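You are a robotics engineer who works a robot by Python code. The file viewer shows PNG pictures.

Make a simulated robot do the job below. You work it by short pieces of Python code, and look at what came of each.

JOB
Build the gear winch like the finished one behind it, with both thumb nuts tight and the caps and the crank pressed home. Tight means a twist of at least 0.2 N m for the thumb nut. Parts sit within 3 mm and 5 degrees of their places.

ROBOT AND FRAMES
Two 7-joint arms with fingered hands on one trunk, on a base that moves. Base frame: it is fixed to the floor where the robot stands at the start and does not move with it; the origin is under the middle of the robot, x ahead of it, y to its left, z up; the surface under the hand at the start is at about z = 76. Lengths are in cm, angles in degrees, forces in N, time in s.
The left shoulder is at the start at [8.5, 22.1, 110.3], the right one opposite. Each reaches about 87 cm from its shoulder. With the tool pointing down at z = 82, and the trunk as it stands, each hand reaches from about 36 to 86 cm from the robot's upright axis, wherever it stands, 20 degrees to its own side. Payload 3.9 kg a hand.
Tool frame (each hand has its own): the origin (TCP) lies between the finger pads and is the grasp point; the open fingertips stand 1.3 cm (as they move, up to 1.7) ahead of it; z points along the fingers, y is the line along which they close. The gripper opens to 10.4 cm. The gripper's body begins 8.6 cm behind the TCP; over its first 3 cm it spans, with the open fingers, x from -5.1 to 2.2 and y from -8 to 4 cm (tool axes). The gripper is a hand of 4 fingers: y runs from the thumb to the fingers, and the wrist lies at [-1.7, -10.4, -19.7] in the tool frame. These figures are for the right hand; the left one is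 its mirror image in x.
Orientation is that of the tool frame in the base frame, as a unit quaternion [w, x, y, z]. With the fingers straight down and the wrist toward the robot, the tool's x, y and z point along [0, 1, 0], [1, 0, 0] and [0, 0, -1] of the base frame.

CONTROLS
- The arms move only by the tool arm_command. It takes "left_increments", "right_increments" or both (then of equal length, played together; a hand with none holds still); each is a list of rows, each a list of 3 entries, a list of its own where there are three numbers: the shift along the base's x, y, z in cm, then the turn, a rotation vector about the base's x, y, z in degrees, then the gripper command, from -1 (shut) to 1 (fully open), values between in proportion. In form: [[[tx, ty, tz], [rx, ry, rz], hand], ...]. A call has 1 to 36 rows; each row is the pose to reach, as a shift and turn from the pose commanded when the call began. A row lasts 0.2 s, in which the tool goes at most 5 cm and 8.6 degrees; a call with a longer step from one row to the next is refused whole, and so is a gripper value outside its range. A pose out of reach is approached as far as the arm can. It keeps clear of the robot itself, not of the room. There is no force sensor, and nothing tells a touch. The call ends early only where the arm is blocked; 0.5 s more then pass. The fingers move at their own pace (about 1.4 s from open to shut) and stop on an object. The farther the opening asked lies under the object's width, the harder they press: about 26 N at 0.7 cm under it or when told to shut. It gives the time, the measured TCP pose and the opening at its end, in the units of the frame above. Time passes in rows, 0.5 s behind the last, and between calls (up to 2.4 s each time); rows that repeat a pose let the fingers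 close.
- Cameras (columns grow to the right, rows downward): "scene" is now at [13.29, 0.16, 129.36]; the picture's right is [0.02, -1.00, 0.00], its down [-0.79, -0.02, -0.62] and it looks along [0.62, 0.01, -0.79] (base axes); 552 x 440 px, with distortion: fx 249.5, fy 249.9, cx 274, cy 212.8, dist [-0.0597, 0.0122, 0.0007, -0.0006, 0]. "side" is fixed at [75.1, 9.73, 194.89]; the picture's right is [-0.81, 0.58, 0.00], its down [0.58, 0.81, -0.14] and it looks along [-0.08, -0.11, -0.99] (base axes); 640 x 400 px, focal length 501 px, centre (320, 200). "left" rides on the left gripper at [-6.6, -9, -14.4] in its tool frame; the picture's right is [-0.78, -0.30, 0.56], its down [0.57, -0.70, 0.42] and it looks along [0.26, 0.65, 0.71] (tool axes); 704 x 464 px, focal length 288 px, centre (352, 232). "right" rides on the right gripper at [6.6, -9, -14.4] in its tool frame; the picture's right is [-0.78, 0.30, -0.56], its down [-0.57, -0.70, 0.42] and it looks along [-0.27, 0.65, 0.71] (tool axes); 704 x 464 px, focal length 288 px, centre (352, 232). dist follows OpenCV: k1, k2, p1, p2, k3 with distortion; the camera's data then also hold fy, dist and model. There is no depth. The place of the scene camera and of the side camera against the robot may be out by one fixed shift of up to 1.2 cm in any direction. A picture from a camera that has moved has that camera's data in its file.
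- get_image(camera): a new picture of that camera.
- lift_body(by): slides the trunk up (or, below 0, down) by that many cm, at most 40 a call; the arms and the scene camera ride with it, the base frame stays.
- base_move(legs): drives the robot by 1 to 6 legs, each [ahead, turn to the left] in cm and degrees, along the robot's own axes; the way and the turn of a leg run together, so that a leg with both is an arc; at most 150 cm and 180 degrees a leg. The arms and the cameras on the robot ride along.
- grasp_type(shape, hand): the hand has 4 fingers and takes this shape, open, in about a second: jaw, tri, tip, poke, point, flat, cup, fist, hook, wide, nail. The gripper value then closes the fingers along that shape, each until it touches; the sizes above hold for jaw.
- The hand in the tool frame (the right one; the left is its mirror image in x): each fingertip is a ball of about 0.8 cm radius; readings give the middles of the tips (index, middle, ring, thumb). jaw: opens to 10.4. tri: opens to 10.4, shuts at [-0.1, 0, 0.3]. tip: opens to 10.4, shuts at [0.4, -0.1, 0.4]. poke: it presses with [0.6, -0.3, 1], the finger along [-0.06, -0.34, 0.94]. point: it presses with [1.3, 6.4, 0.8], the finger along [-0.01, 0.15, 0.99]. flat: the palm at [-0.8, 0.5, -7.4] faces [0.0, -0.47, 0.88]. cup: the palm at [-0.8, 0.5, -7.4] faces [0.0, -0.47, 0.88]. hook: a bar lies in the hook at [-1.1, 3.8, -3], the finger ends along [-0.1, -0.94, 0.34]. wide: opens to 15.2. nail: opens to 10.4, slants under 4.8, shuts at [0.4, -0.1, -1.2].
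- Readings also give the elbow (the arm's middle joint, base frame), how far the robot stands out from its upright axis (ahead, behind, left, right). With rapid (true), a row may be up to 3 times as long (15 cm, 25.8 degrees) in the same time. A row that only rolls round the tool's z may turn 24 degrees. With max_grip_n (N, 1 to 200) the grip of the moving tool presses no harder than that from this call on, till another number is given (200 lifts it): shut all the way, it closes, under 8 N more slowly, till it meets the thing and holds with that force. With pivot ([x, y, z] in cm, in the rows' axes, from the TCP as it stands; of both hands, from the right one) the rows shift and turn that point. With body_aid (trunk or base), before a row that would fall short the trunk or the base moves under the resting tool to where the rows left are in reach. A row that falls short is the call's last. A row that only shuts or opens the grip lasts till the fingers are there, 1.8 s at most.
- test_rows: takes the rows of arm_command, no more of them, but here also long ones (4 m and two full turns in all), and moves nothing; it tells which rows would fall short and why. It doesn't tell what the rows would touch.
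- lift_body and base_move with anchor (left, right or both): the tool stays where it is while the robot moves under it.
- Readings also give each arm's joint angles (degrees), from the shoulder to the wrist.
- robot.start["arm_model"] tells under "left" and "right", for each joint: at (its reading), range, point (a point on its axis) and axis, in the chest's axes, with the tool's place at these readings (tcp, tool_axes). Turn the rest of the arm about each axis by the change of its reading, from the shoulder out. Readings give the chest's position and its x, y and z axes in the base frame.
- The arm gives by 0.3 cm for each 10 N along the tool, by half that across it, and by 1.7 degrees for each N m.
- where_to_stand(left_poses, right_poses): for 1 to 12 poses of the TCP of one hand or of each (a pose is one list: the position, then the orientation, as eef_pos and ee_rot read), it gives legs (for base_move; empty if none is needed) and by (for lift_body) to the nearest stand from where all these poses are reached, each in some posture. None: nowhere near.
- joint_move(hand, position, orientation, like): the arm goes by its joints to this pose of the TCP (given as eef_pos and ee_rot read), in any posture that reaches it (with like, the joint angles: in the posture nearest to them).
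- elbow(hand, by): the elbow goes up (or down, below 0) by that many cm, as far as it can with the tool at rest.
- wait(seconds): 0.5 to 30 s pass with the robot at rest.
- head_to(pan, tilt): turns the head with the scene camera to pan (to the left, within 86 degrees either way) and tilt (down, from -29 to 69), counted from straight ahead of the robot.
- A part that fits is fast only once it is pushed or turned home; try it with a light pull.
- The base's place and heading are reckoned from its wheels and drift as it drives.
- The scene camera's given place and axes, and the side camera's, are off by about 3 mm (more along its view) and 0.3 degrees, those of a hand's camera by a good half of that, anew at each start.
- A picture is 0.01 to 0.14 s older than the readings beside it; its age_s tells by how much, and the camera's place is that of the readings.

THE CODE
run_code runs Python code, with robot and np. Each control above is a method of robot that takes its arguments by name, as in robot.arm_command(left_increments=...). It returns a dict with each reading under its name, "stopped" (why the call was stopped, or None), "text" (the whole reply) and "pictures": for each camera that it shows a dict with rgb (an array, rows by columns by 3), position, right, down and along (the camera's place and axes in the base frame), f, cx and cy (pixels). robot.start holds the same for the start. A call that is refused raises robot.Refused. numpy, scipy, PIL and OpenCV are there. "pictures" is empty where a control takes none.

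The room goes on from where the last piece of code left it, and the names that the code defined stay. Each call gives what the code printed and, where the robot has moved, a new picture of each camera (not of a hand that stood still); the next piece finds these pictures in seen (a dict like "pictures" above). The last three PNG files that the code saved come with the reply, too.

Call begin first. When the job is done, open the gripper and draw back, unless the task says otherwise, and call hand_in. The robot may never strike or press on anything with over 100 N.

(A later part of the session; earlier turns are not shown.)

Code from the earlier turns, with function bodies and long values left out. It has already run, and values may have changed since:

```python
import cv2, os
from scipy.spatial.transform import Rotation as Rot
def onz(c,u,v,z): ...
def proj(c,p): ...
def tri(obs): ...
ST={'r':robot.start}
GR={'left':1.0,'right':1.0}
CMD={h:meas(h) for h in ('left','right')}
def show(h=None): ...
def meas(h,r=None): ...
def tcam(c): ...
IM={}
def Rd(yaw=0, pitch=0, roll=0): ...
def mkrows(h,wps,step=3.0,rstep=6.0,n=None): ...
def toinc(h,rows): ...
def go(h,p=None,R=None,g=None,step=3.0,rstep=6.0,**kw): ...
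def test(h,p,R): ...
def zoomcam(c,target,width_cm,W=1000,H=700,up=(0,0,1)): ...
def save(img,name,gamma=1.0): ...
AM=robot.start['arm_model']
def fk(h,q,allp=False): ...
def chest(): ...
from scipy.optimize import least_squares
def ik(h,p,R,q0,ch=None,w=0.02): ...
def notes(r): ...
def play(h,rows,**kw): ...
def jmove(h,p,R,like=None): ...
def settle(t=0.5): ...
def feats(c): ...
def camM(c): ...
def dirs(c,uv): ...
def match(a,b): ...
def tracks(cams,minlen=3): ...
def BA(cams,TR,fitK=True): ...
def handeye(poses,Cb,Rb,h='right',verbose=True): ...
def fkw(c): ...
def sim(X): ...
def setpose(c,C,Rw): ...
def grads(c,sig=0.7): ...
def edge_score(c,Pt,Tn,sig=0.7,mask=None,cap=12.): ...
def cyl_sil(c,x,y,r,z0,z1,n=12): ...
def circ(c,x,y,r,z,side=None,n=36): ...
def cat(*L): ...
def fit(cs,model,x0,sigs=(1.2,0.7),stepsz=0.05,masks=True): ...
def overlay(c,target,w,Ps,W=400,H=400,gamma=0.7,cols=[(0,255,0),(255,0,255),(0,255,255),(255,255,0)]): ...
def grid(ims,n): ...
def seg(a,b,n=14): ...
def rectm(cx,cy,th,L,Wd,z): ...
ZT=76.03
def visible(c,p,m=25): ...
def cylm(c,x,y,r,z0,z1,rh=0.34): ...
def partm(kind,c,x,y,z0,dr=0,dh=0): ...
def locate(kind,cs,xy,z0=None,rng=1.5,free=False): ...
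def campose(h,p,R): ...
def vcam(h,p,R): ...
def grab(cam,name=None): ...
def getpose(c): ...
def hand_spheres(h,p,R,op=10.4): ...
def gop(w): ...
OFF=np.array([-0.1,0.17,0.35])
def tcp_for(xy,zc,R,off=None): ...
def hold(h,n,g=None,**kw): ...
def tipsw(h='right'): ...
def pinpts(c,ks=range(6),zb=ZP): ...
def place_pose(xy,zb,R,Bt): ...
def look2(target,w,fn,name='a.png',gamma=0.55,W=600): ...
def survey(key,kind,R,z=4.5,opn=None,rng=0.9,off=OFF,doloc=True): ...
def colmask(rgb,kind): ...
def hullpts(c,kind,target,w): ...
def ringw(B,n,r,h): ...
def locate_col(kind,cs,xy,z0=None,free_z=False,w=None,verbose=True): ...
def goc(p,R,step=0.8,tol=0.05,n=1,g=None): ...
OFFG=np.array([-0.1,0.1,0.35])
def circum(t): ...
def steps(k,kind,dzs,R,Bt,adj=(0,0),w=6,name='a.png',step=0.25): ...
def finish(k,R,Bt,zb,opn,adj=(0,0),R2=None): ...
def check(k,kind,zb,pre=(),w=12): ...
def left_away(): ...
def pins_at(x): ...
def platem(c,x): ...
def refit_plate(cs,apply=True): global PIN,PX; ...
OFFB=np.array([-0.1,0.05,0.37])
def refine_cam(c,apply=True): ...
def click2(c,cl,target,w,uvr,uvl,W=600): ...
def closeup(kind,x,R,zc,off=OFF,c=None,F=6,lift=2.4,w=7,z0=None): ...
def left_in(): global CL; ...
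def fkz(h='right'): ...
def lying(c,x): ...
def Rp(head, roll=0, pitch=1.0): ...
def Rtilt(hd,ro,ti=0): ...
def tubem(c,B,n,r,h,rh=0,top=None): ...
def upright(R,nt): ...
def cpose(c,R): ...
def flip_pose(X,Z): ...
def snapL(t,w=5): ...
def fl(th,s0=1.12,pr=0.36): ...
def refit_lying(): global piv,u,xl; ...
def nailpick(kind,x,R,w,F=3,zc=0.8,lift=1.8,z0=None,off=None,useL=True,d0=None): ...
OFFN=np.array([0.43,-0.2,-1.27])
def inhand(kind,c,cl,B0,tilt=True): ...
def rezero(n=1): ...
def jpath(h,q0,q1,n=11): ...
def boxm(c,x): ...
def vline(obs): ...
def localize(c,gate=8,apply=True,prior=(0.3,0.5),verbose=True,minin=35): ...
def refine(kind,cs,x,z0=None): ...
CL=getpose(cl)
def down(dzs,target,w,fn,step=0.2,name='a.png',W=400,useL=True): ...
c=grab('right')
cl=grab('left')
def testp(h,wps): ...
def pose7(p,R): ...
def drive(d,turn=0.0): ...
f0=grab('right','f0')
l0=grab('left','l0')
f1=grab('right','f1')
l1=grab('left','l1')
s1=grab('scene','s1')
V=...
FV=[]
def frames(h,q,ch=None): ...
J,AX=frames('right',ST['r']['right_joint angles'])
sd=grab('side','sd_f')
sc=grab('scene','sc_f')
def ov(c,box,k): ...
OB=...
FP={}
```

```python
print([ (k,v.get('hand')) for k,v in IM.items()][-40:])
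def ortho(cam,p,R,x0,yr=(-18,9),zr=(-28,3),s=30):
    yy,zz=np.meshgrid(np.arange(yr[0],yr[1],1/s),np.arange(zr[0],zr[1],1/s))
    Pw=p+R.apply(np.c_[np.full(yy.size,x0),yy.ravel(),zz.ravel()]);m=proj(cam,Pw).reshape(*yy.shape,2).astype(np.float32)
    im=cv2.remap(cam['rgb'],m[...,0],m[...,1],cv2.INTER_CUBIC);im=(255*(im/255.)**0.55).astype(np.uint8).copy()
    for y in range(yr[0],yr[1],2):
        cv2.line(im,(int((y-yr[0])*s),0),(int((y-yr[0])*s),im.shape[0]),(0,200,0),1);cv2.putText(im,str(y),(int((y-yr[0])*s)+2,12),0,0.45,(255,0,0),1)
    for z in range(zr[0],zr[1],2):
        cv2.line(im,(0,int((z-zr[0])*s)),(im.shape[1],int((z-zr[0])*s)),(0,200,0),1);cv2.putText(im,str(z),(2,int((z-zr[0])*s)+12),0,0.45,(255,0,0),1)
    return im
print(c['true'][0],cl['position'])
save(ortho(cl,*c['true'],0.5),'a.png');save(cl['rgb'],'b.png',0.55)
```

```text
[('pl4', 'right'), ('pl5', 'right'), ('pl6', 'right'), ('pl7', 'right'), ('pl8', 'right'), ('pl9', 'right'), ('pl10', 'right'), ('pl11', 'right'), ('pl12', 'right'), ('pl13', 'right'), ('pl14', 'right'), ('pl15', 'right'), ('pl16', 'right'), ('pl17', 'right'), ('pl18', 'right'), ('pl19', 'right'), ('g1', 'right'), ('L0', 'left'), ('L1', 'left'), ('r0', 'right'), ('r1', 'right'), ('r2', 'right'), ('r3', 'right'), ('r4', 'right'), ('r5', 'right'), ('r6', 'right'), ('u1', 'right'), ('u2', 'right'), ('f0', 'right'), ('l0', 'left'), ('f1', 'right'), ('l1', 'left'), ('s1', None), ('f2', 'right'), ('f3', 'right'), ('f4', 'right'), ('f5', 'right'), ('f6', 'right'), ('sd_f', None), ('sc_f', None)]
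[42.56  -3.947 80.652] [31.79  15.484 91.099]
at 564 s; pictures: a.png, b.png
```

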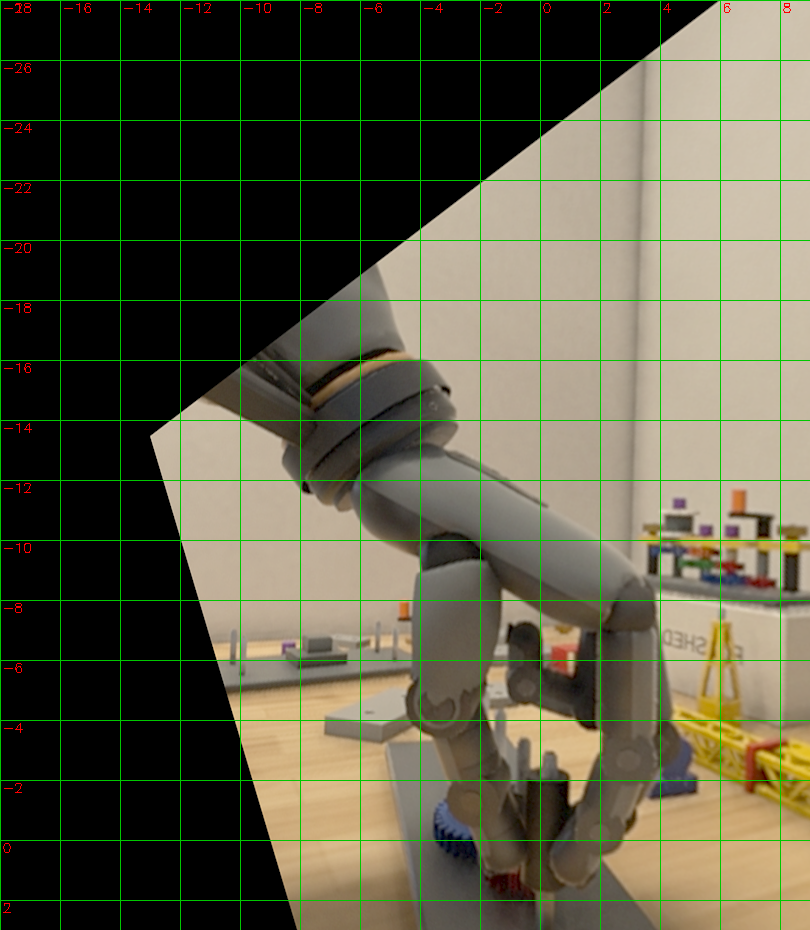

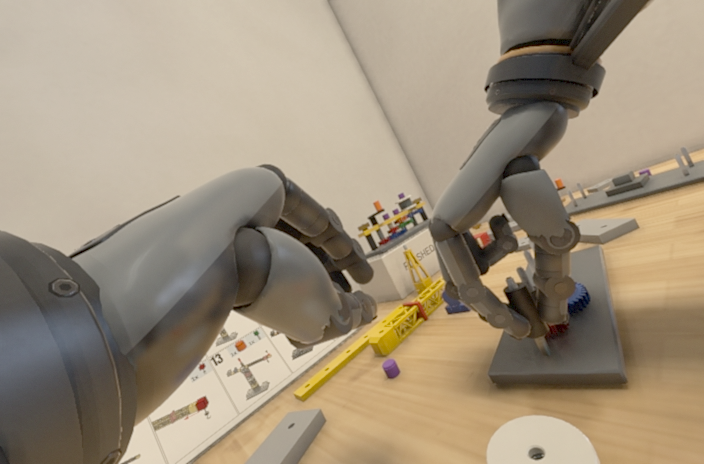

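```python
print(vline([(f0,344,231),(f0,590,2),(f1,478,177),(f1,703,5),(FV[0],497,183),(FV[0],703,56),(FV[1],608,237),(FV[1],703,207),(FV[2],432,395),(FV[2],570,393),(FV[3],476,420),(FV[3],571,422)]))
print(vline([(l0,360,2),(l0,440,165),(l1,402,2),(l1,472,140),(s1,470,205),(s1,550,125),(FV[2],432,395),(FV[3],476,420)]))
def caps(a,b,ra,rb,n):
    t=np.linspace(0,1,n)[:,None];return np.c_[np.array(a)*(1-t)+np.array(b)*t,ra*(1-t)+rb*t]
def handS(shape,yt):
    d=yt-1.2;L=[];dz=-1.5 if shape=='nail' else 0
    L+=[caps([0,-2.9,-9],[0,-3.2-0.35*d,-4.8],1.5,1.35,4),caps([0,-3.2-0.35*d,-4.8],[0,-2.3-0.8*d,-1.5+dz*0.6],1.3,0.95,4),caps([0,-2.3-0.8*d,-1.5+dz*0.6],[0.1,-yt,0.3+dz],0.95,0.85,3)]
    fing=[(1.3,3.0,0.9,0)]+([(-1.1,3.6,-1.1,0)] if shape in('tri','jaw') else [])+([(-3.5,3.2,-3.2,0)] if shape=='jaw' else [])
    for x,yp,xt,_ in fing:
        y2=yp+0.5*d+(0.8 if shape=='nail' else 0)
        L+=[caps([x,3.1,-7.8],[x,y2,-2.9+dz*0.2],1.1,1.0,5),caps([x,y2,-2.9+dz*0.2],[xt,yt+0.9+(0.6 if shape=='nail' else 0),-0.4+dz*0.7],1.0,0.9,4),caps([xt,yt+0.9,-0.4+dz*0.7],[xt,yt,0.4+dz],0.9,0.85,2)]
    for x in ([-3.4] if shape=='tri' else [-3.4,-1.1] if shape=='nail' else []):
        L+=[caps([x,3.0,-7.8],[x,2.2,-4.0],1.1,1.0,4),caps([x,2.2,-4.0],[x,-0.5,-4.4],1.0,1.0,3)]
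    for x in(-3.8,-1.4,1.0): L.append(caps([x,2.7,-8.3],[x*0.7-0.4,-4.6,-11.8],1.35,1.7,6))
    L+=[caps([-1.65,-5.8,-13.6],[-1.65,-7.1,-15.3],3.2,3.3,2),caps([-1.65,-8.5,-17.2],[-1.7,-13.5,-23.7],3.6,3.8,4)]
    L+=[caps([1.5,-8,-14.3],[6.5,-10.5,-15.6],0.8,0.8,5),np.array([[6.85,-9.5,-15.2,1.9],[7.1,-10.2,-16,1.7]])]
    return np.vstack(L)
def armS(q,ch=None):
    J,A=frames('right',q,ch);E=J[5]-6.2*A[5]
    return np.vstack([caps(J[4],E,3.3,3.5,12),caps(J[4]-9*A[4],J[4],4.5,4,4),caps(J[3]-4*A[3],J[3]+4*A[3],4.5,4.5,3),caps(J[5]+2*A[5],E,3.3,3.3,3)])
def sdbox(Pt,lo,hi):
    d=np.maximum(np.array(lo)-Pt,Pt-np.array(hi));return np.linalg.norm(np.maximum(d,0),axis=1)+np.minimum(d.max(1),0)
def sdcyl(Pt,xy,r,z0,z1):
    d=np.c_[np.linalg.norm(Pt[:,:2]-xy,axis=1)-r,np.maximum(z0-Pt[:,2],Pt[:,2]-z1)];return np.linalg.norm(np.maximum(d,0),axis=1)+np.minimum(d.max(1),0)
WALL=[97.3,-73.7]
def env(Pt):
    n=np.array([-26.5,0,14.6]);n/=np.linalg.norm(n)
    d=np.c_[(Pt-[74.5,0,76])@n,-14.25-Pt[:,1],Pt[:,2]-102.6]
    o={'wall':WALL[0]-Pt[:,0],'rwall':Pt[:,1]-WALL[1],'sheet':np.linalg.norm(np.maximum(d,0),axis=1)+np.minimum(d.max(1),0),
       'box':sdbox(Pt,[72.4,-46.9,70],[83.2,-20.1,85.05]),'fplate':sdbox(Pt,[73.7,-45,85],[81.8,-22,86.3]),'gears':sdbox(Pt,[75,-41.6,86],[80.6,-28,89.9]),
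       'bar':sdbox(Pt,[76.4,-44.6,86],[79.3,-22.4,92.2]),'drum':np.minimum(sdcyl(Pt,[77.75,-38.8],2.25,90,93.6),sdcyl(Pt,[77.75,-38.8],0.8,90,94.9)),
       'crank':np.minimum(sdbox(Pt,[73.5,-28,91],[78.8,-26,93.2]),sdcyl(Pt,[74.5,-27],0.8,92,95.5)),'tower':sdcyl(Pt,[67.9,-22.1],1.8,76,85.3),'mycrank':sdcyl(Pt,[57.5,-65],3.5,76,85)}
    return o
def clear(p,R,S,q=None,ch=None,extra=None):
    A=np.c_[p+R.apply(S[:,:3]),S[:,3]]
    if q is not None: A=np.vstack([A,armS(q,ch)])
    o=env(A[:,:3]);
    if extra: o.update({k:sdcyl(A[:,:3],*v) for k,v in extra.items()})
    o={k:(v-A[:,3]) for k,v in o.items()};k=min(o,key=lambda k:o[k].min());i=o[k].argmin()
    return o[k][i],k,i
for name,shape,yt,zc,off in(('red2','tri',2.55,1.1,OFFG),('white2','nail',1.9,0.8,OFFN),('purple3','nail',2.0,0.8,OFFN),('nut2','tri',2.8,1.1,OFFG),('green','tri',3.9,1.1,OFFB),('blue2','tri',4.2,1.1,OFFB),('nut1','tri',2.8,1.1,OFFG),('post2','tri',2.1,1.6,OFF)):
    S=handS(shape,yt);out=[]
    for yaw in range(-90,136,15):
        R=Rd(yaw,2);cc,k,i=clear(tcp_for(FP[name],ZT+zc,R,off),R,S);out.append('%d:%.1f%s'%(yaw,cc,k[:3]))
    print(name,' '.join(out))
```

```text
[ 97.156 -73.811]
[ 97.489 -74.088]
red2 -90:-8.1she -75:-9.3she -60:-9.8she -45:-7.7she -30:-5.1she -15:-2.7she 0:-0.8she 15:-0.3wal 30:-0.3wal 45:-0.7wal 60:-0.8wal 75:-0.6wal 90:-0.5wal 105:-4.2wal 120:-7.5wal 135:-10.3wal
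white2 -90:-2.6she -75:-1.4box -60:-1.3she -45:-3.3bar -30:-3.3bar -15:-4.3cra 0:-3.3bar 15:-3.3bar 30:-2.6bar 45:-2.0bar 60:-2.0bar 75:-3.1bar 90:-1.4gea 105:0.7box 120:-2.3wal 135:-4.8wal
purple3 -90:-2.5wal -75:0.3wal -60:1.9box -45:0.3cra -30:-0.9cra -15:-0.9bar 0:-0.8bar 15:-1.4bar 30:-2.0bar 45:-1.7bar 60:-1.2gea 75:-0.3wal 90:-0.1wal 105:-3.6wal 120:-6.8wal 135:-9.4wal
nut2 -90:-0.5wal -75:1.6dru -60:-0.1dru -45:-0.7bar -30:-1.2bar -15:-1.4dru 0:-1.8bar 15:-1.8bar 30:1.1bar 45:2.8wal 60:2.7wal 75:2.9wal 90:3.0wal 105:-0.7wal 120:-4.0wal 135:-6.7wal
green -90:-2.6bar -75:-2.7bar -60:-1.6bar -45:-2.2dru -30:-1.6bar -15:1.0bar 0:2.9box 15:2.1box 30:1.3box 45:0.3box 60:-0.2box 75:-0.5box 90:-0.5box 105:-0.6box 120:-0.4box 135:-0.1box
blue2 -90:1.6wal -75:4.5wal -60:5.6bar -45:4.8bar -30:3.9bar -15:4.5wal 0:4.6wal 15:3.2rwa 30:-0.2rwa 45:-2.9rwa 60:-4.8rwa 75:-5.9rwa 90:-6.0rwa 105:-5.1rwa 120:-3.2rwa 135:-4.6wal
nut1 -90:2.8rwa -75:2.7rwa -60:2.8rwa -45:2.4rwa -30:2.3rwa -15:2.5rwa 0:2.6rwa 15:-1.1rwa 30:-4.4rwa 45:-7.1rwa 60:-9.1rwa 75:-10.1rwa 90:-10.2rwa 105:-9.3rwa 120:-7.5rwa 135:-6.5rwa
post2 -90:-1.7box -75:-2.7dru -60:-1.5dru -45:-0.3box -30:0.6box -15:1.5box 0:1.0box 15:0.3box 30:-0.3box 45:-0.7box 60:-0.9box 75:-0.9box 90:-1.2box 105:-1.4box 120:-1.2box 135:-1.5box
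at 564 s; pictures: none, as the robot has not moved
```

```python
WALL=[97.2,-73.8]
def search(name,shape,yt,zc,off,rolls,pitches,heads,Rf,top=6):
    S=handS(shape,yt);res=[]
    for hd in heads:
        for ro in rolls:
            for pi in pitches:
                R=Rf(hd,ro,pi);cc,k,i=clear(tcp_for(FP[name],ZT+zc,R,off),R,S);res.append((cc-0.01*abs(ro)-0.03*abs(pi-2),cc,hd,ro,pi,k,i))
    res.sort(reverse=True);out=[]
    for r in res:
        if all(abs(r[2]-o[2])>=25 for o in out): out.append(r)
        if len(out)>=top: break
    print(name,shape)
    for o in out: print('   cl %.2f head %d roll %d pitch %d %s %d'%o[1:])
for name,yt in(('red2',2.4),('white2',1.9),('purple3',2.0)):
    search(name,'nail',yt,0.8,OFFN,range(-40,41,5),(-8,-3,2,7,12),range(-80,150,5),lambda h,r,p:Rp(h,r,p),4)
search('red2','tri',2.5,1.1,OFFG,(-6,-3,0,3,6),(-3,0,2,5,7),range(-20,110,5),lambda h,r,p:Rot.from_euler('z',h,degrees=True)*Rot.from_euler('x',-r,degrees=True)*Rd(0,p),4)
```

```text
red2 nail
   cl 0.71 head 135 roll 35 pitch 2 sheet 19
   cl -0.19 head 55 roll 10 pitch 2 wall 36
   cl -0.10 head 110 roll 10 pitch 12 sheet 15
   cl -0.53 head 30 roll -5 pitch 2 wall 15
white2 nail
   cl 1.62 head 80 roll -20 pitch -3 bar 65
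   cl 1.41 head 55 roll -35 pitch 2 box 7
   cl 1.11 head 115 roll -5 pitch -8 wall 59
   cl 0.93 head 30 roll -40 pitch -8 box 7
purple3 nail
   cl 1.93 head -45 roll 0 pitch 2 box 41
   cl 1.90 head 125 roll 15 pitch -8 wall 59
   cl 0.79 head -75 roll -15 pitch 2 wall 65
   cl 0.64 head -20 roll 0 pitch -3 wall 15
red2 tri
   cl 0.27 head 35 roll 6 pitch 5 wall 26
   cl 0.01 head 75 roll 6 pitch 2 sheet 15
   cl 0.02 head 5 roll 6 pitch 7 wall 26
   cl -0.47 head 100 roll 6 pitch 0 wall 63
at 564 s; pictures: none, as the robot has not moved
```

```python
def Ryrp(y,r,p): return Rot.from_euler('z',y,degrees=True)*Rot.from_euler('x',-r,degrees=True)*Rd(0,p)
S=handS('tri',2.5)
print('      ',[l for l in(-19,-20,-21,-22,-23,-25,-28,-31,-34)])
for a in(92,91,90,89,88):
    row=[]
    for l in(-19,-20,-21,-22,-23,-25,-28,-31,-34):
        b=max((clear(tcp_for([a,l],ZT+1.1,Ryrp(y,0,2),OFFG),Ryrp(y,0,2),S)[0],y) for y in range(-90,110,5));row.append('%4.1f/%3d'%b)
    print(a,' '.join(row))
def handP(kind):
    L=[caps([0,-2.9,-9],[0,-3.2,-4.8],1.5,1.35,4),caps([0,-3.2,-4.8],[0,-1,-2.5],1.3,0.95,4)]
    if kind=='point': L+=[caps([1.3,3.1,-7.8],[1.3,6.1,-0.8],1.1,0.9,8)];tip=np.array([1.3,6.28,0.0])
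    else: L+=[caps([1.3,3.1,-7.8],[1.1,2.0,-3.3],1.1,1.0,5),caps([1.1,2.0,-3.3],[0.65,0.2,-0.4],1,0.9,4)];tip=np.array([0.65,-0.03,0.25])
    for x in [-3.4,-1.1]: L+=[caps([x,3.0,-7.8],[x,2.2,-3.0],1.1,1.0,4),caps([x,2.2,-3.0],[x,-0.5,-4.4],1.0,1.0,3)]
    H=handS('nail',1.2);return np.vstack(L+[H[-31:]]),tip
for kind in('point','poke'):
    S,tip=handP(kind);res=[]
    for y in range(-30,130,10):
        for r in range(-40,41,10):
            for p in range(-30,41,10):
                R=Ryrp(y,r,p);cc,k,i=clear(np.r_[FP['red2'][:2],ZT+2]-R.apply(tip),R,S);res.append((round(cc,2),y,r,p,k,i))
    res.sort(reverse=True);print(kind,res[:14]);print([r for r in res if r[3]>=0][:8])
```

```text
[-19, -20, -21, -22, -23, -25, -28, -31, -34]
92  0.1/ 25  0.1/ 25  0.1/ 25  0.1/ 25  0.2/  0  0.3/ -5  0.5/-25  1.3/-65  1.3/-65
91  0.8/ 25  0.8/ 85  1.0/ 85  1.0/ 85  1.0/ 85  1.0/ 85  1.0/ 85  2.2/-65  2.3/-65
90  0.5/ 30  0.8/ 85  1.6/ 90  1.6/ 90  1.6/ 90  1.6/ 90  1.1/ 90  2.2/-65  2.2/-70
89  0.4/-10  0.7/ 90  1.5/ 95  1.5/ 95  1.5/ 95  1.5/ 95  1.1/ 95  1.5/ 95  1.5/ 95
88  0.7/-15  0.6/ 95  1.3/100  1.3/100  1.3/100  1.3/100  1.0/100  1.3/100  1.3/100
point [(np.float64(2.18), 0, -20, -30, 'box', np.int64(3)), (np.float64(2.06), 0, -30, -30, 'box', np.int64(3)), (np.float64(2.06), 0, -40, -30, 'box', np.int64(3)), (np.float64(2.03), 50, 20, -20, 'sheet', np.int64(42)), (np.float64(1.75), 10, -40, -20, 'box', np.int64(3)), (np.float64(1.7), 30, -10, -10, 'box', np.int64(3)), (np.float64(1.67), 20, -10, -20, 'wall', np.int64(30)), (np.float64(1.66), 30, 10, -20, 'box', np.int64(3)), (np.float64(1.64), 40, 0, -10, 'bar', np.int64(59)), (np.float64(1.62), 20, -40, -10, 'box', np.int64(3)), (np.float64(1.61), 40, 10, -20, 'wall', np.int64(30)), (np.float64(1.58), 20, 0, -20, 'box',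 np.int64(3)), (np.float64(1.58), 10, -30, -20, 'box', np.int64(3)), (np.float64(1.55), -10, -20, -30, 'box', np.int64(3))]
[(np.float64(0.66), 40, -30, 0, 'wall', np.int64(30)), (np.float64(0.55), 30, -40, 0, 'bar', np.int64(59)), (np.float64(0.28), 80, 10, 0, 'bar', np.int64(60)), (np.float64(0.26), 40, -20, 0, 'crank', np.int64(59)), (np.float64(0.24), -20, 0, 0, 'box', np.int64(22)), (np.float64(0.23), 40, -40, 0, 'wall', np.int64(30)), (np.float64(0.18), -10, 10, 10, 'box', np.int64(22)), (np.float64(0.16), 100, 30, 0, 'gears', np.int64(60))]
poke [(np.float64(1.66), 120, 40, 10, 'box', np.int64(60)), (np.float64(1.32), 100, 20, 10, 'wall', np.int64(23)), (np.float64(0.9), 120, 30, 0, 'sheet', np.int64(20)), (np.float64(0.9), 110, 40, 20, 'box', np.int64(60)), (np.float64(0.87), 100, 40, 40, 'wall', np.int64(54)), (np.float64(0.7), 100, 20, 20, 'box', np.int64(60)), (np.float64(0.64), 110, 30, 0, 'fplate', np.int64(60)), (np.float64(0.61), 110, 30, 10, 'box', np.int64(60)), (np.float64(0.55), 0, -20, 0, 'wall', np.int64(8)), (np.float64(0.54), 100, 30, 30, 'box', np.int64(61)), (np.float64(0.51), 100, 20, 0, 'sheet', np.int64(17)), (np.float64(0.45), 90, 10, 20, 'wall', np.int64(20)), (np.float64(0.43), 110, 20, 0, 'sheet', np.int64(31)), (np.float64(0.41), 90, 10, 10, 'wall', np.int64(20))]
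[(np.float64(1.66), 120, 40, 10, 'box', np.int64(60)), (np.float64(1.32), 100, 20, 10, 'wall', np.int64(23)), (np.float64(0.9), 120, 30, 0, 'sheet', np.int64(20)), (np.float64(0.9), 110, 40, 20, 'box', np.int64(60)), (np.float64(0.87), 100, 40, 40, 'wall', np.int64(54)), (np.float64(0.7), 100, 20, 20, 'box', np.int64(60)), (np.float64(0.64), 110, 30, 0, 'fplate', np.int64(60)), (np.float64(0.61), 110, 30, 10, 'box', np.int64(60))]
at 564 s; pictures: none, as the robot has not moved
```

```python
SP,TIP=handP('point')
g0=FP['red2'][:2];dirn=np.array([-0.62,-0.785])
path=[np.r_[g0-2.55*dirn,ZT+1.2],np.r_[g0+1.3*dirn,ZT+1.2],np.r_[g0-2.55*dirn,ZT+4]]
res=[]
for y in range(-20,70,5):
    for r in range(-45,31,5):
        for p in range(-50,-9,5):
            R=Ryrp(y,r,p);o=min(clear(t-R.apply(TIP),R,SP) for t in path);res.append((round(float(o[0]),2),y,r,p,o[1],int(o[2])))
res.sort(reverse=True)
q0=ST['r']['right_joint angles']
for o in res[:40:2]:
    R=Ryrp(*o[1:4]);p=path[0]-R.apply(TIP);q,e1,e2,el,mg=ik('right',p,R,q0);print(o,'ik %.2f'%e1,q.round(),el.round(),'%.0f'%mg,clear(p,R,SP,q)[:2],p)
```

```text
(0.98, -15, -45, -40, 'wall', 42) ik 1.03 [ 53.  23. -26.  21.  91. -69.  -5.] [ 57. -28. 112.] 19 (np.float64(0.9828875968310427), 'wall') [ 88.379 -19.425  79.165]
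(0.97, -10, -35, -35, 'wall', 42) ik 0.01 [ 53.  24. -35.  27.  87. -66.   2.] [ 57. -29. 112.] 25 (np.float64(0.9715935207419562), 'wall') [ 88.393 -19.215  79.435]
(0.91, -5, -20, -30, 'box', 3) ik 0.00 [ 50.  34. -53.  53.  78. -61.  24.] [ 55. -33. 111.] 51 (np.float64(1.0941277122094788), 'wall') [ 88.384 -18.837  79.736]
(0.91, -20, -20, -35, 'box', 3) ik 0.00 [ 49.  35. -55.  58.  77. -60.  42.] [ 55. -34. 111.] 55 (np.float64(1.2616442606216025), 'wall') [ 88.329 -17.571  80.17 ]
(0.88, 5, -20, -25, 'box', 3) ik 0.00 [ 49.  33. -50.  52.  78. -60.  12.] [ 55. -33. 111.] 50 (np.float64(0.898396423837093), 'wall') [ 88.518 -19.642  79.279]
(0.86, -20, -35, -40, 'box', 3) ik 0.00 [ 48.  27. -35.  39.  85. -65.  16.] [ 55. -31. 110.] 37 (np.float64(1.194022802277638), 'wall') [ 88.326 -18.556  79.791]
(0.85, -5, -25, -30, 'box', 3) ik 0.00 [ 48.  32. -47.  50.  80. -61.  17.] [ 55. -33. 111.] 48 (np.float64(1.1563216433570829), 'wall') [ 88.366 -19.046  79.526]
(0.83, 5, -15, -25, 'box', 3) ik 0.00 [ 50.  35. -56.  57.  74. -59.  19.] [ 55. -34. 112.] 55 (np.float64(0.9522551748703392), 'wall') [ 88.502 -19.456  79.457]
(0.82, -20, -45, -45, 'wall', 42) ik 1.26 [ 53.  23. -26.  21.  91. -70.  -1.] [ 57. -29. 112.] 19 (np.float64(0.8154546320818894), 'wall') [ 88.441 -19.32   79.451]
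(0.8, 0, -15, -30, 'wall', 30) ik 0.00 [ 53.  32. -57.  51.  78. -62.  21.] [ 56. -32. 112.] 49 (np.float64(0.7979379725958551), 'wall') [ 88.564 -19.093  79.927]
(0.8, 0, -25, -30, 'wall', 30) ik 0.00 [ 52.  29. -46.  41.  82. -64.   7.] [ 56. -31. 111.] 39 (np.float64(0.7979379725958551), 'wall') [ 88.564 -19.53   79.526]
(0.8, 0, -35, -30, 'wall', 30) ik 0.38 [ 56.  23. -38.  21.  91. -66. -10.] [ 58. -27. 113.] 19 (np.float64(0.7979379725958551), 'wall') [ 88.564 -19.891  79.056]
(0.8, 0, -45, -30, 'wall', 30) ik 1.50 [ 53.  23. -26.  21.  91. -68. -16.] [ 57. -29. 112.] 19 (np.float64(0.7979379725958551), 'wall') [ 88.564 -20.164  78.531]
(0.78, 10, -30, -20, 'box', 3) ik 0.00 [ 47.  28. -35.  41.  82. -62.  -8.] [ 55. -31. 110.] 39 (np.float64(0.8144711672756073), 'wall') [ 88.573 -20.216  78.44 ]
(0.76, -20, -25, -40, 'wall', 42) ik 0.00 [ 51.  30. -48.  45.  83. -65.  28.] [ 56. -31. 111.] 43 (np.float64(0.7558769662963924), 'wall') [ 88.495 -18.089  80.339]
(0.74, 5, -40, -25, 'wall', 30) ik 0.79 [ 54.  23. -30.  21.  91. -66. -18.] [ 57. -28. 112.] 19 (np.float64(0.7387334648793682), 'wall') [ 88.568 -20.212  78.427]
(0.74, -10, -25, -35, 'wall', 42) ik 0.00 [ 51.  30. -47.  43.  83. -64.  19.] [ 56. -31. 111.] 41 (np.float64(0.7440813748004245), 'wall') [ 88.467 -18.791  79.945]
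(0.71, 5, -45, -25, 'wall', 30) ik 1.42 [ 52.  23. -25.  21.  91. -68. -20.] [ 57. -29. 112.] 19 (np.float64(0.7142808112410051), 'wall') [ 88.576 -20.306  78.187]
(0.69, -5, -40, -30, 'box', 3) ik 0.16 [ 54.  23. -31.  21.  91. -65. -10.] [ 57. -28. 112.] 19 (np.float64(1.3249334737565106), 'wall') [ 88.322 -19.553  78.8  ]
(0.68, 10, -25, -20, 'box', 3) ik 0.00 [ 45.  31. -42.  50.  79. -59.   1.] [ 54. -33. 110.] 48 (np.float64(0.9000525312288317), 'wall') [ 88.553 -20.104  78.627]
at 564 s; pictures: none, as the robot has not moved
```

```python
def shape(s,h='right'):
    r=robot.grasp_type(shape=s,hand=h);ST['r']=r;GR[h]=1.0;return r
wps=[([76,-25,103],Rd(25,0)),([68,-14,99],Rd(24,0)),([66,-9,89],Rd(24,0))]
print(testp('right',wps));play('right',mkrows('right',wps))
r=shape('point');print(r['right_fingertips'],r['right_opening']);show('right')
cl=grab('left');setpose(cl,CL[0]+[24.15,-0.18,0],CL[1])
a1=ortho(cl,*meas('right'),0.8,yr=(-12,10),zr=(-18,3))
hold('right',1,-1,max_grip_n=4);r=hold('right',2);print(r['right_fingertips'],r['right_opening'])
cl=grab('left');setpose(cl,CL[0]+[24.15,-0.18,0],CL[1])
save(np.hstack([a1,ortho(cl,*meas('right'),0.8,yr=(-12,10),zr=(-18,3))]),'a.png')
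```

```text
every row is in reach
[[1.22, 6.48, -0.13], [-1.14, -0.8, -5.14], [-3.0, -1.02, -5.83], [2.09, 3.28, -2.77]] 0.01
right pos [66.028 -8.933 89.2  ] dev [0.028 0.067 0.2  ] drot [ 0.405 -0.08   0.209] open 0.01 elbow [45.91, -22.32, 101.14] j [0.1, 38.1, -43.2, 134.0, 7.8, -72.3, 33.6]
[[1.28, 6.31, 0.04], [-1.1, -0.72, -5.57], [-2.94, -1.09, -6.04], [1.93, 2.98, -2.67]] 0.01
at 570 s; pictures: scene, right, side, a.png
```

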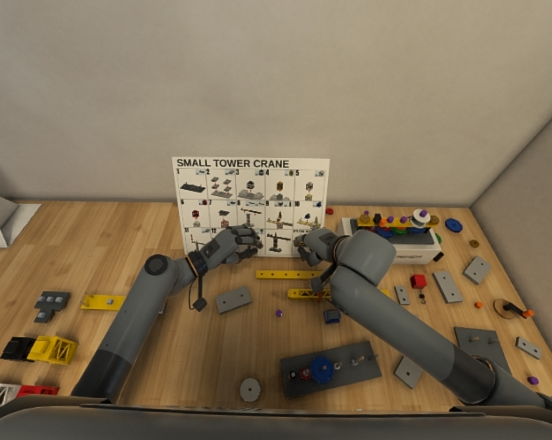

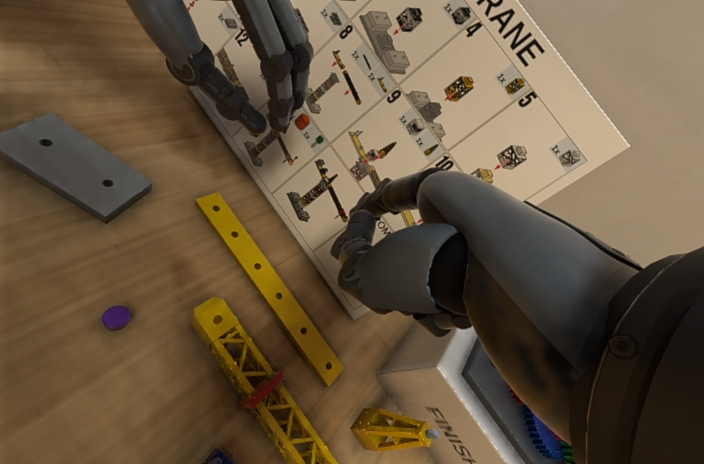

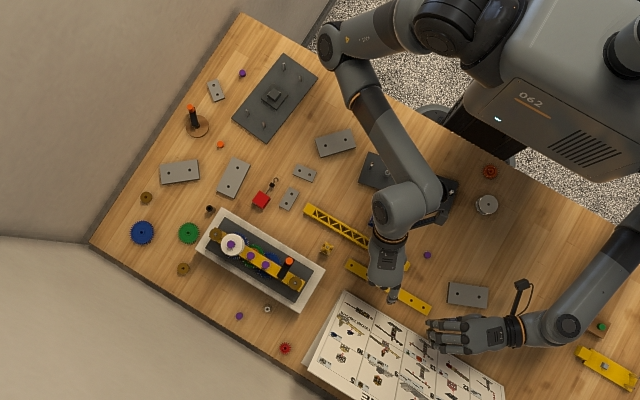

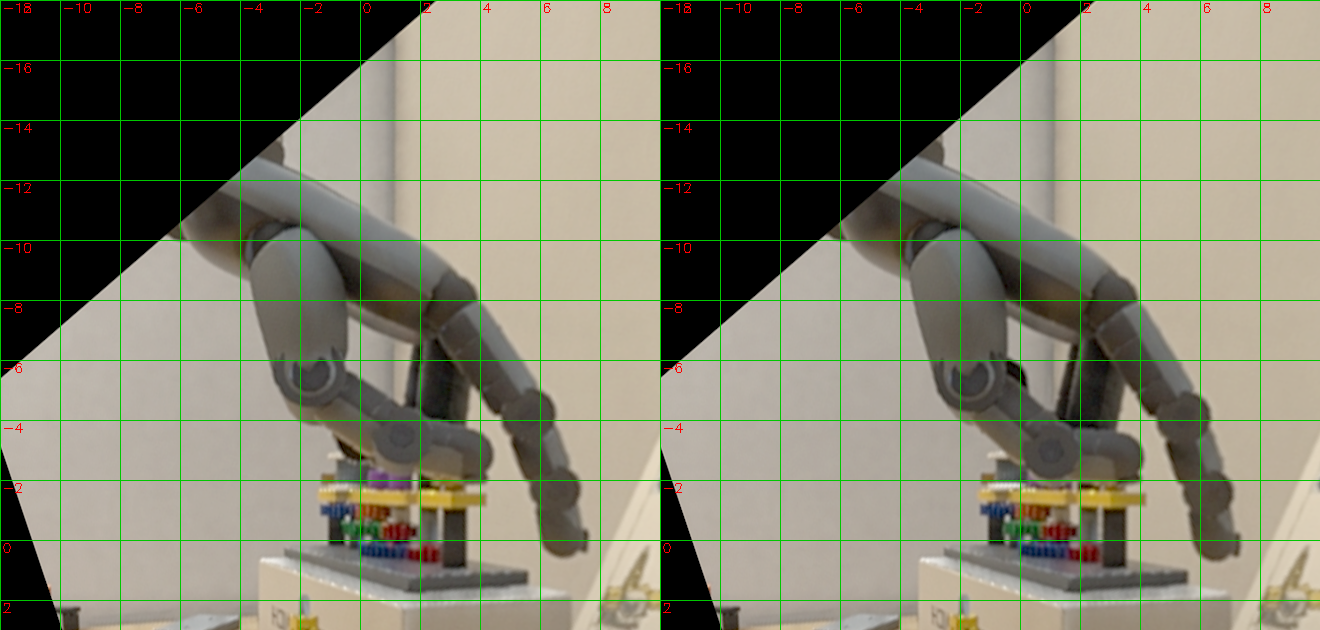

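```python
TIP=np.array([1.28,6.31,0.04])
H=handS('nail',1.2)
SP=np.vstack([caps([0.3,-2.2,-9],[1.0,-1.8,-5.5],1.6,1.35,4),caps([1,-1.8,-5.5],[1.7,1.1,-3],1.3,0.95,4),caps([1.7,1.1,-3],[2,3.1,-2.7],0.95,0.85,3),
 caps([1.3,3.1,-7.8],[1.3,5.4,-4.2],1.05,0.9,5),caps([1.3,5.4,-4.2],[1.3,6.1,-1.6],0.9,0.85,4),np.r_[TIP,0.9][None]]+[np.vstack([caps([x,3.0,-7.8],[x,2.2,-3.2],1.1,1.0,4),caps([x,2.2,-3.2],[x,-0.5,-4.4],1.0,1.0,3)]) for x in(-3.4,-1.1)]+[H[-31:]])
g1=np.array([90.2,-21.8]);dirn=(g1-g0)/np.linalg.norm(g1-g0)
for nm,path in(('top',[np.r_[g0,ZT+1.9],np.r_[g1,ZT+1.9],np.r_[g0,ZT+5]]),('side',[np.r_[g0-2.45*dirn,ZT+1.0],np.r_[g1-2.07*dirn,ZT+1.0],np.r_[g0-2.45*dirn,ZT+4]])):
    res=[]
    for y in range(-20,70,5):
        for r in range(-30,31,5):
            for p in range(-35,-4,5):
                R=Ryrp(y,r,p);o=min(clear(t-R.apply(TIP),R,SP) for t in path);res.append((round(float(o[0]),2),y,r,p,o[1],int(o[2])))
    res.sort(reverse=True);print(nm)
    for o in res[:16:2]:
        R=Ryrp(*o[1:4]);p=path[0]-R.apply(TIP);q,e1,e2,el,mg=ik('right',p,R,[49,33,-50,52,78,-60,12]);print(o,'ik %.2f'%e1,q.round(),el.round(),'%.0f'%mg,clear(p,R,SP,q)[:2],p)
```

```text
top
(1.96, -5, -25, -35, 'wall', 47) ik 0.00 [ 50.  34. -48.  47.  86. -67.  13.] [ 56. -33. 112.] 45 (np.float64(1.9590512171492604), 'wall') [ 87.059 -21.271  80.699]
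(1.89, -10, -15, -35, 'box', 27) ik 0.00 [ 53.  38. -60.  58.  81. -65.  33.] [ 56. -35. 113.] 50 (np.float64(2.0768935225882585), 'wall') [ 86.975 -20.281  81.126]
(1.83, -5, -15, -35, 'wall', 47) ik 0.00 [ 54.  36. -60.  54.  82. -66.  25.] [ 56. -34. 113.] 49 (np.float64(1.8334159437143227), 'wall') [ 87.105 -20.751  81.126]
(1.78, 5, -10, -30, 'sheet', 64) ik 0.00 [ 54.  38. -63.  59.  77. -64.  22.] [ 56. -35. 113.] 51 (np.float64(1.781474665954153), 'sheet') [ 87.156 -21.308  80.849]
(1.72, -10, -25, -35, 'box', 3) ik 0.00 [ 48.  37. -49.  54.  84. -65.  22.] [ 54. -35. 111.] 50 (np.float64(2.327207909166654), 'wall') [ 86.884 -20.795  80.699]
(1.7, 5, -20, -30, 'wall', 35) ik 0.00 [ 51.  35. -52.  51.  83. -65.  10.] [ 55. -34. 112.] 49 (np.float64(1.7037346695880529), 'wall') [ 87.197 -21.786  80.489]
(1.61, 5, -30, -30, 'wall', 35) ik 0.00 [ 53.  28. -40.  32.  87. -70.  -7.] [ 57. -30. 112.] 30 (np.float64(1.6120505161451688), 'wall') [ 87.233 -22.194  80.052]
(1.6, 0, -15, -35, 'wall', 35) ik 0.00 [ 56.  34. -59.  49.  83. -68.  18.] [ 57. -32. 113.] 47 (np.float64(1.6020784277631122), 'wall') [ 87.276 -21.208  81.126]
side
(1.57, 5, -30, -20, 'wall', 15) ik 0.00 [ 42.  31. -37.  51.  80. -58.   3.] [ 53. -33. 108.] 49 (np.float64(1.5685413744320074), 'wall') [ 88.252 -19.828  78.292]
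(1.56, -5, -30, -25, 'box', 3) ik 0.00 [ 41.  33. -40.  56.  78. -57.  17.] [ 52. -34. 108.] 54 (np.float64(1.5662302182223358), 'wall') [ 88.058 -19.068  78.731]
(1.51, -5, -20, -25, 'wall', 15) ik 0.00 [ 45.  37. -53.  63.  73. -56.  30.] [ 53. -35. 110.] 59 (np.float64(1.5078963603041076), 'wall') [ 88.087 -18.736  79.132]
(1.5, 5, -20, -20, 'box', 3) ik 0.00 [ 43.  36. -49.  61.  73. -54.  17.] [ 53. -35. 110.] 59 (np.float64(1.6278143700299723), 'wall') [ 88.23  -19.576  78.656]
(1.44, -20, -30, -35, 'wall', 15) ik 0.00 [ 43.  34. -43.  56.  80. -59.  31.] [ 53. -34. 109.] 54 (np.float64(1.4394661853819941), 'wall') [ 88.114 -18.112  79.553]
(1.39, -10, -30, -30, 'wall', 15) ik 0.00 [ 44.  33. -41.  53.  80. -59.  20.] [ 53. -34. 109.] 51 (np.float64(1.3906315904857025), 'wall') [ 88.122 -18.831  79.152]
(1.38, 0, -25, -25, 'wall', 15) ik 0.00 [ 45.  33. -45.  54.  78. -59.  14.] [ 54. -34. 110.] 52 (np.float64(1.3798415191195006), 'wall') [ 88.251 -19.416  78.939]
(1.34, -10, -25, -30, 'wall', 15) ik 0.00 [ 46.  35. -48.  56.  78. -59.  26.] [ 54. -34. 110.] 54 (np.float64(1.3350370783818648), 'wall') [ 88.156 -18.639  79.38 ]
at 570 s; pictures: none, as the robot has not moved
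```

```python
def ikn(p,R,q0,ch=None):
    cp,cR=ch or chest(); pl=cR.inv().apply(np.array(p)-cp); Rl=cR.inv()*R;q0=np.array(q0,float);rg=np.array(AM['right']['range'])
    def f(q):
        a,B=fk('right',q); return np.r_[(a-pl)*5,np.degrees((B*Rl.inv()).as_rotvec())*2,(q-q0)*0.02]
    s=least_squares(f,np.clip(q0,rg[:,0]+.5,rg[:,1]-.5),bounds=(rg[:,0],rg[:,1]));return s.x,np.linalg.norm(f(s.x)[:3])/5
def pcheck(wps,S,extra=None,step=1.0):
    q=np.array(ST['r']['right_joint angles']);best=(99,);em=0
    for p,R,g in mkrows('right',wps,step,4):
        q,e=ikn(p,R,q);em=max(em,e);o=clear(p,R,S,q,extra=extra)
        if o[0]<best[0]: best=(round(float(o[0]),2),o[1],int(o[2]),len(S),p.round(1))
    print('pcheck',best,'ikerr %.2f'%em,q.round());return best[0]
def gmove(wps,S,thr=0.8,step=1.5,n=3,extra=None):
    rows=mkrows('right',wps,step,5);m=99
    while rows:
        q=np.array(ST['r']['right_joint angles']);k=0
        while k<len(rows):
            q,e=ikn(rows[k][0],rows[k][1],q);o=clear(rows[k][0],rows[k][1],S,q,extra=extra);m=min(m,o[0])
            if o[0]<thr: print('GUARD',o,rows[k][0]);raise RuntimeError('guard')
            k+=1
            if k>=n and (o[0]<5 or k>=12): break
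        play('right',rows[:k]);rows=rows[k:]
    print('min clear %.2f'%m,'now',clear(*meas('right'),S,ST['r']['right_joint angles'],extra=extra))
RP=Ryrp(-5,-20,-25)
tipat=lambda t,R=None:(np.array(t)-(R or RP).apply(TIP),R or RP)
wps=[([66,-12,99],Rd(24,0)),([72,-26,104],Rd(15,0)),([82,-30,103],Ryrp(0,-10,-12)),tipat([91.5,-27,96]),tipat([92.5,-24,88])]
pcheck(wps,SP);print(testp('right',wps))
pcheck(wps+[tipat(np.r_[g0-2.45*dirn,ZT+6]),tipat(np.r_[g0-2.45*dirn,ZT+1])],SP)
```

```text
pcheck (2.96, 'wall', 15, 66, array([ 86.6, -25.6,  90.1])) ikerr 0.01 [ 33.  20.   0.  75.  38. -92.  15.]
every row is in reach
pcheck (1.51, 'wall', 15, 66, array([ 88.1, -18.7,  79.1])) ikerr 0.01 [ 36.  13.  -7.  56.  34. -74.  14.]
at 570 s; pictures: scene, side
```

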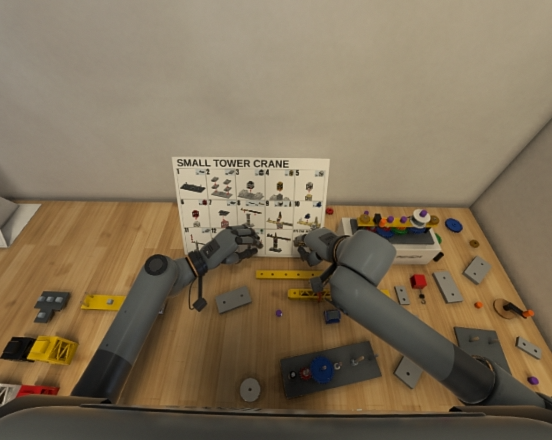

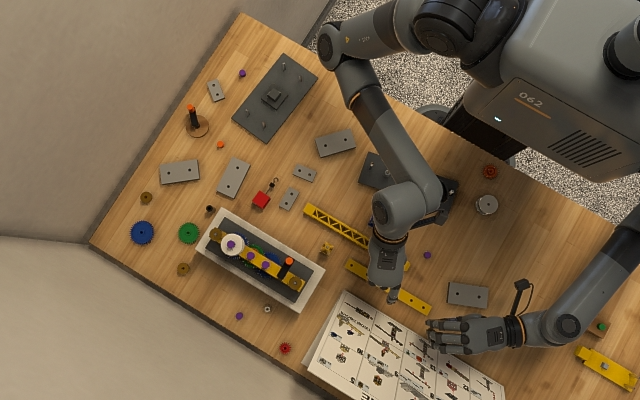

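```python
gmove(wps,SP,thr=1.5,step=2.5);settle();show('right')
def grabm(name=None):
    c=grab('right',name);setpose(c,*campose('right',*meas('right')));return c
h1=grabm();print(locate_col('red',[h1],g0))
save(overlay(h1,np.r_[g0,ZT+0.5],14,[partm('red',h1,*g0,ZT)[0]],700,700,0.6),'a.png')
```

```text
min clear 2.96 now (np.float64(3.170458772803278), 'wall', np.int64(15))
right pos [ 86.463 -25.647  90.25 ] dev [-0.171 -0.025  0.148] drot [ 0.348 -0.581 -0.311] open 0.01 elbow [57.95, -6.53, 104.13] j [33.5, 16.0, 4.9, 75.5, 32.7, -93.8, 12.1]
col fit [ 92.492 -18.603  -0.111   0.   ] inl 0.92
[ 92.492 -18.603  -0.111   0.   ]
at 577 s; pictures: scene, right, side, a.png
```

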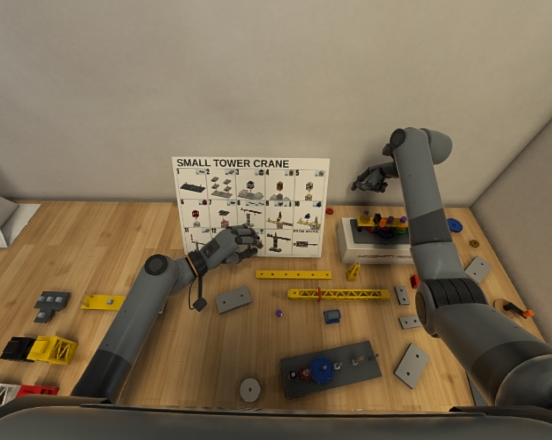

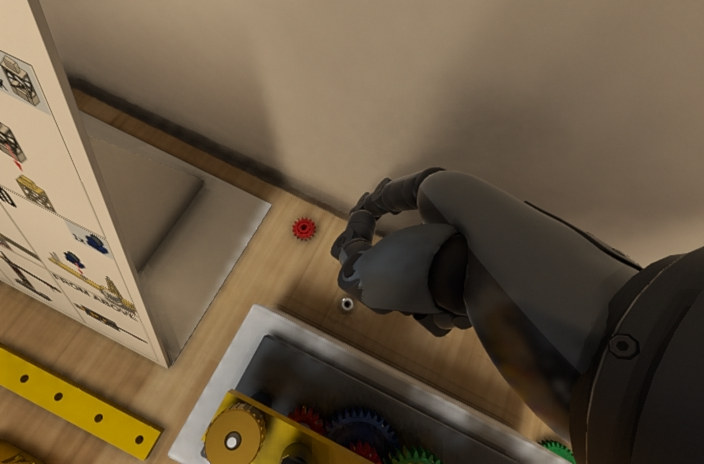

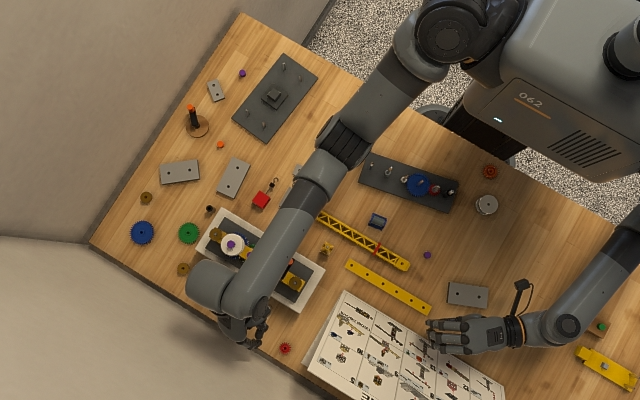

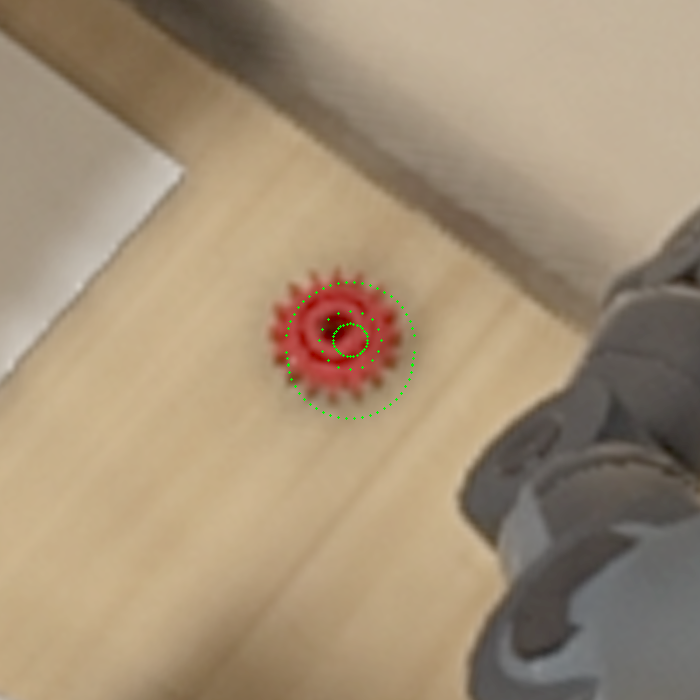

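```python
g0=np.array([92.48,-18.7]);g1=np.array([90.2,-21.7]);dirn=(g1-g0)/np.linalg.norm(g1-g0);st=g0-2.45*dirn;print(st)
gmove([tipat([92.8,-23,83])],SP,thr=1.2);settle();h2=grabm();locate_col('red',[h2],g0);show('right')
gmove([tipat(np.r_[st+[-0.2,-0.2],80])],SP,thr=1.2);settle();h3=grabm();show('right')
sc=grab('scene');sd=grab('side')
p,R=meas('right');tp=p+R.apply(ST['r']['right_fingertips'][0]);print(tp)
save(grid([overlay(cc,np.r_[g0,ZT+2],16,[partm('red',cc,*g0,ZT)[0],[tp]],500,500,0.6) for cc in(h2,h3,sc,sd)],2),'a.png')
```

```text
[ 93.962 -16.749]
min clear 2.66 now (np.float64(2.711491516286492), 'wall', np.int64(15))
col fit [ 92.426 -18.779  -0.083   0.   ] inl 0.96
right pos [ 86.894 -24.667  85.19 ] dev [-0.041 -0.045  0.088] drot [ 0.348 -0.581 -0.311] open 0.01 elbow [57.5, -5.67, 103.37] j [33.0, 14.5, 2.9, 68.9, 31.9, -86.3, 10.2]
min clear 1.70 now (np.float64(1.7872915912554945), 'sheet', np.int64(20))
right pos [ 87.827 -18.535  82.3  ] dev [-0.07   0.037  0.198] drot [ 0.408 -0.674 -0.341] open 0.01 elbow [57.05, -3.99, 103.55] j [34.2, 12.8, -6.3, 64.2, 33.3, -78.6, 16.1]
[ 93.726 -16.933  80.278]
at 582 s; pictures: scene, right, side, a.png
```

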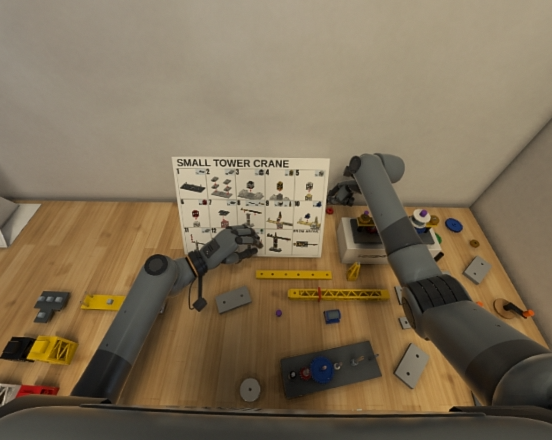

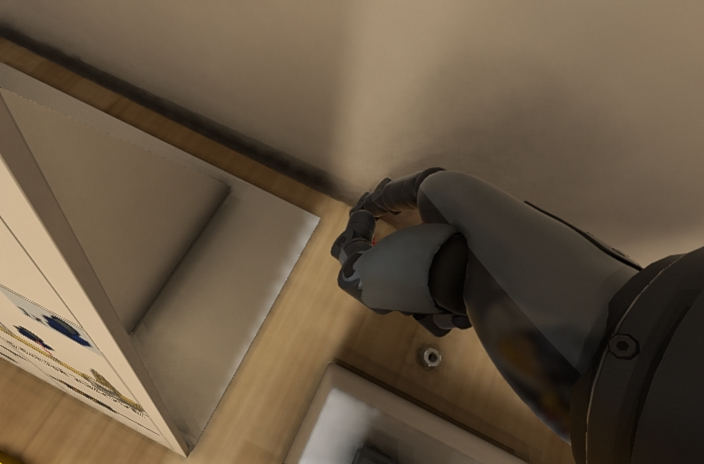

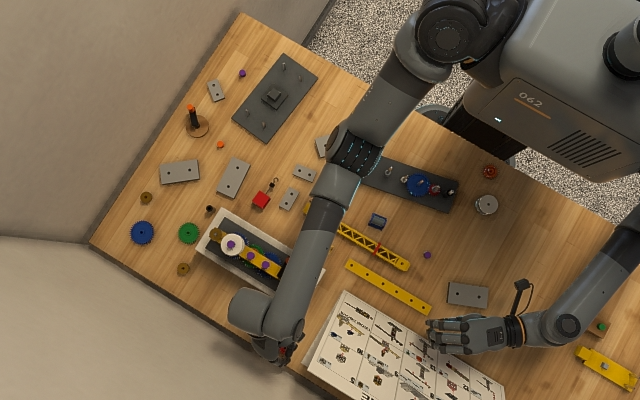

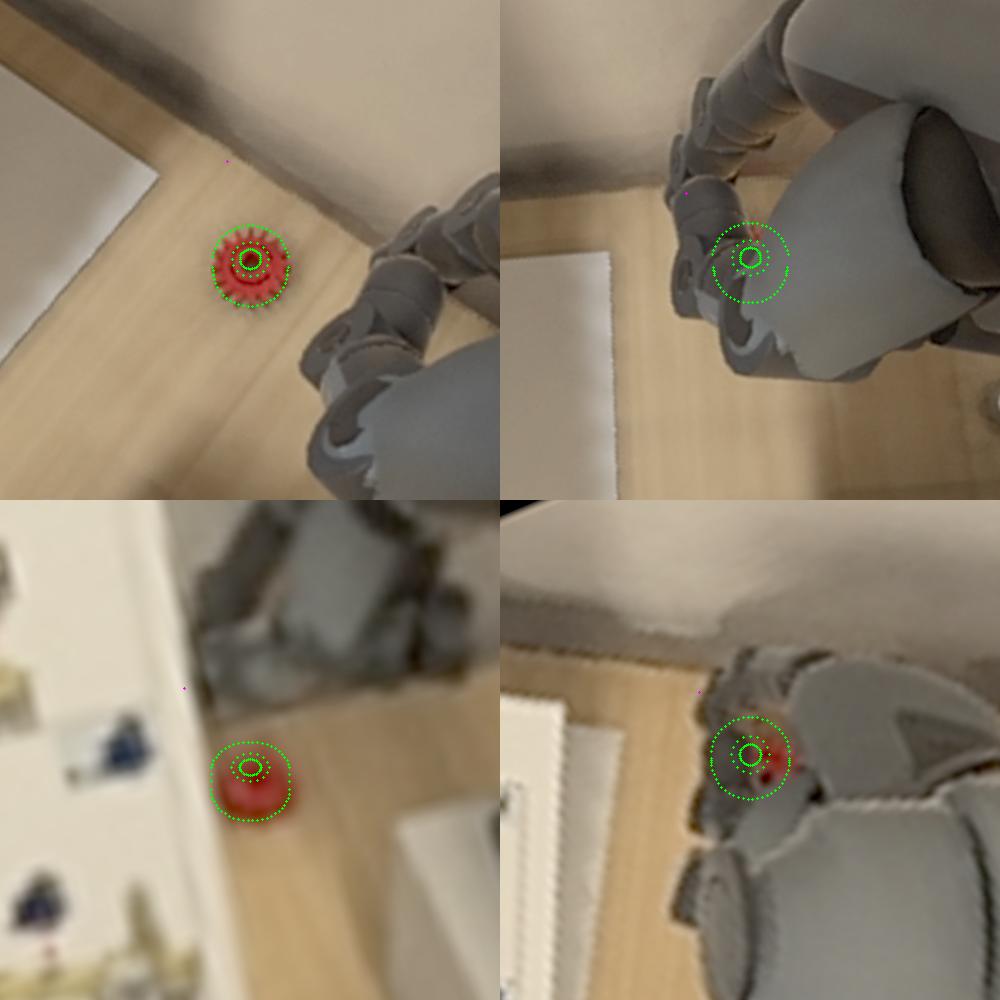

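```python
g0=np.array([92.43,-18.78]);dirn=(g1-g0)/np.linalg.norm(g1-g0);st=g0-2.45*dirn
def tipnow():
    p,R=meas('right');return p+R.apply(ST['r']['right_fingertips'][0])
gmove([tipat(np.r_[st,78.5]),tipat(np.r_[st,ZT+0.9])],SP,thr=1.0,step=0.7);print(tipnow())
ims=[]
for s in(0.0,2.0,4.1):
    if s: gmove([tipat(np.r_[st+s*dirn,ZT+0.9])],SP,thr=1.0,step=0.4,n=6);print(tipnow(),ST['r']['right_fingertips'][0])
    ex=g0+max(0,s-0.4)*dirn
    ims+=[overlay(cc,np.r_[g0+1.5*dirn,ZT+1],12,[partm('red',cc,*ex,ZT)[0],[tipnow()]],400,400,0.6) for cc in(grabm(),grab('scene'),grab('side'))]
save(grid(ims,3),'a.png')
```

```text
min clear 1.54 now (np.float64(1.6677907189219412), 'wall', np.int64(15))
[ 93.84  -16.914  77.262]
min clear 1.79 now (np.float64(2.1438801274892523), 'crank', np.int64(72))
[ 92.598 -18.458  77.268] [1.28, 6.31, 0.04]
min clear 1.61 now (np.float64(1.5105698806422385), 'box', np.int64(3))
[ 91.433 -20.044  77.328] [1.28, 6.31, 0.04]
at 586 s; pictures: scene, right, side, a.png
```

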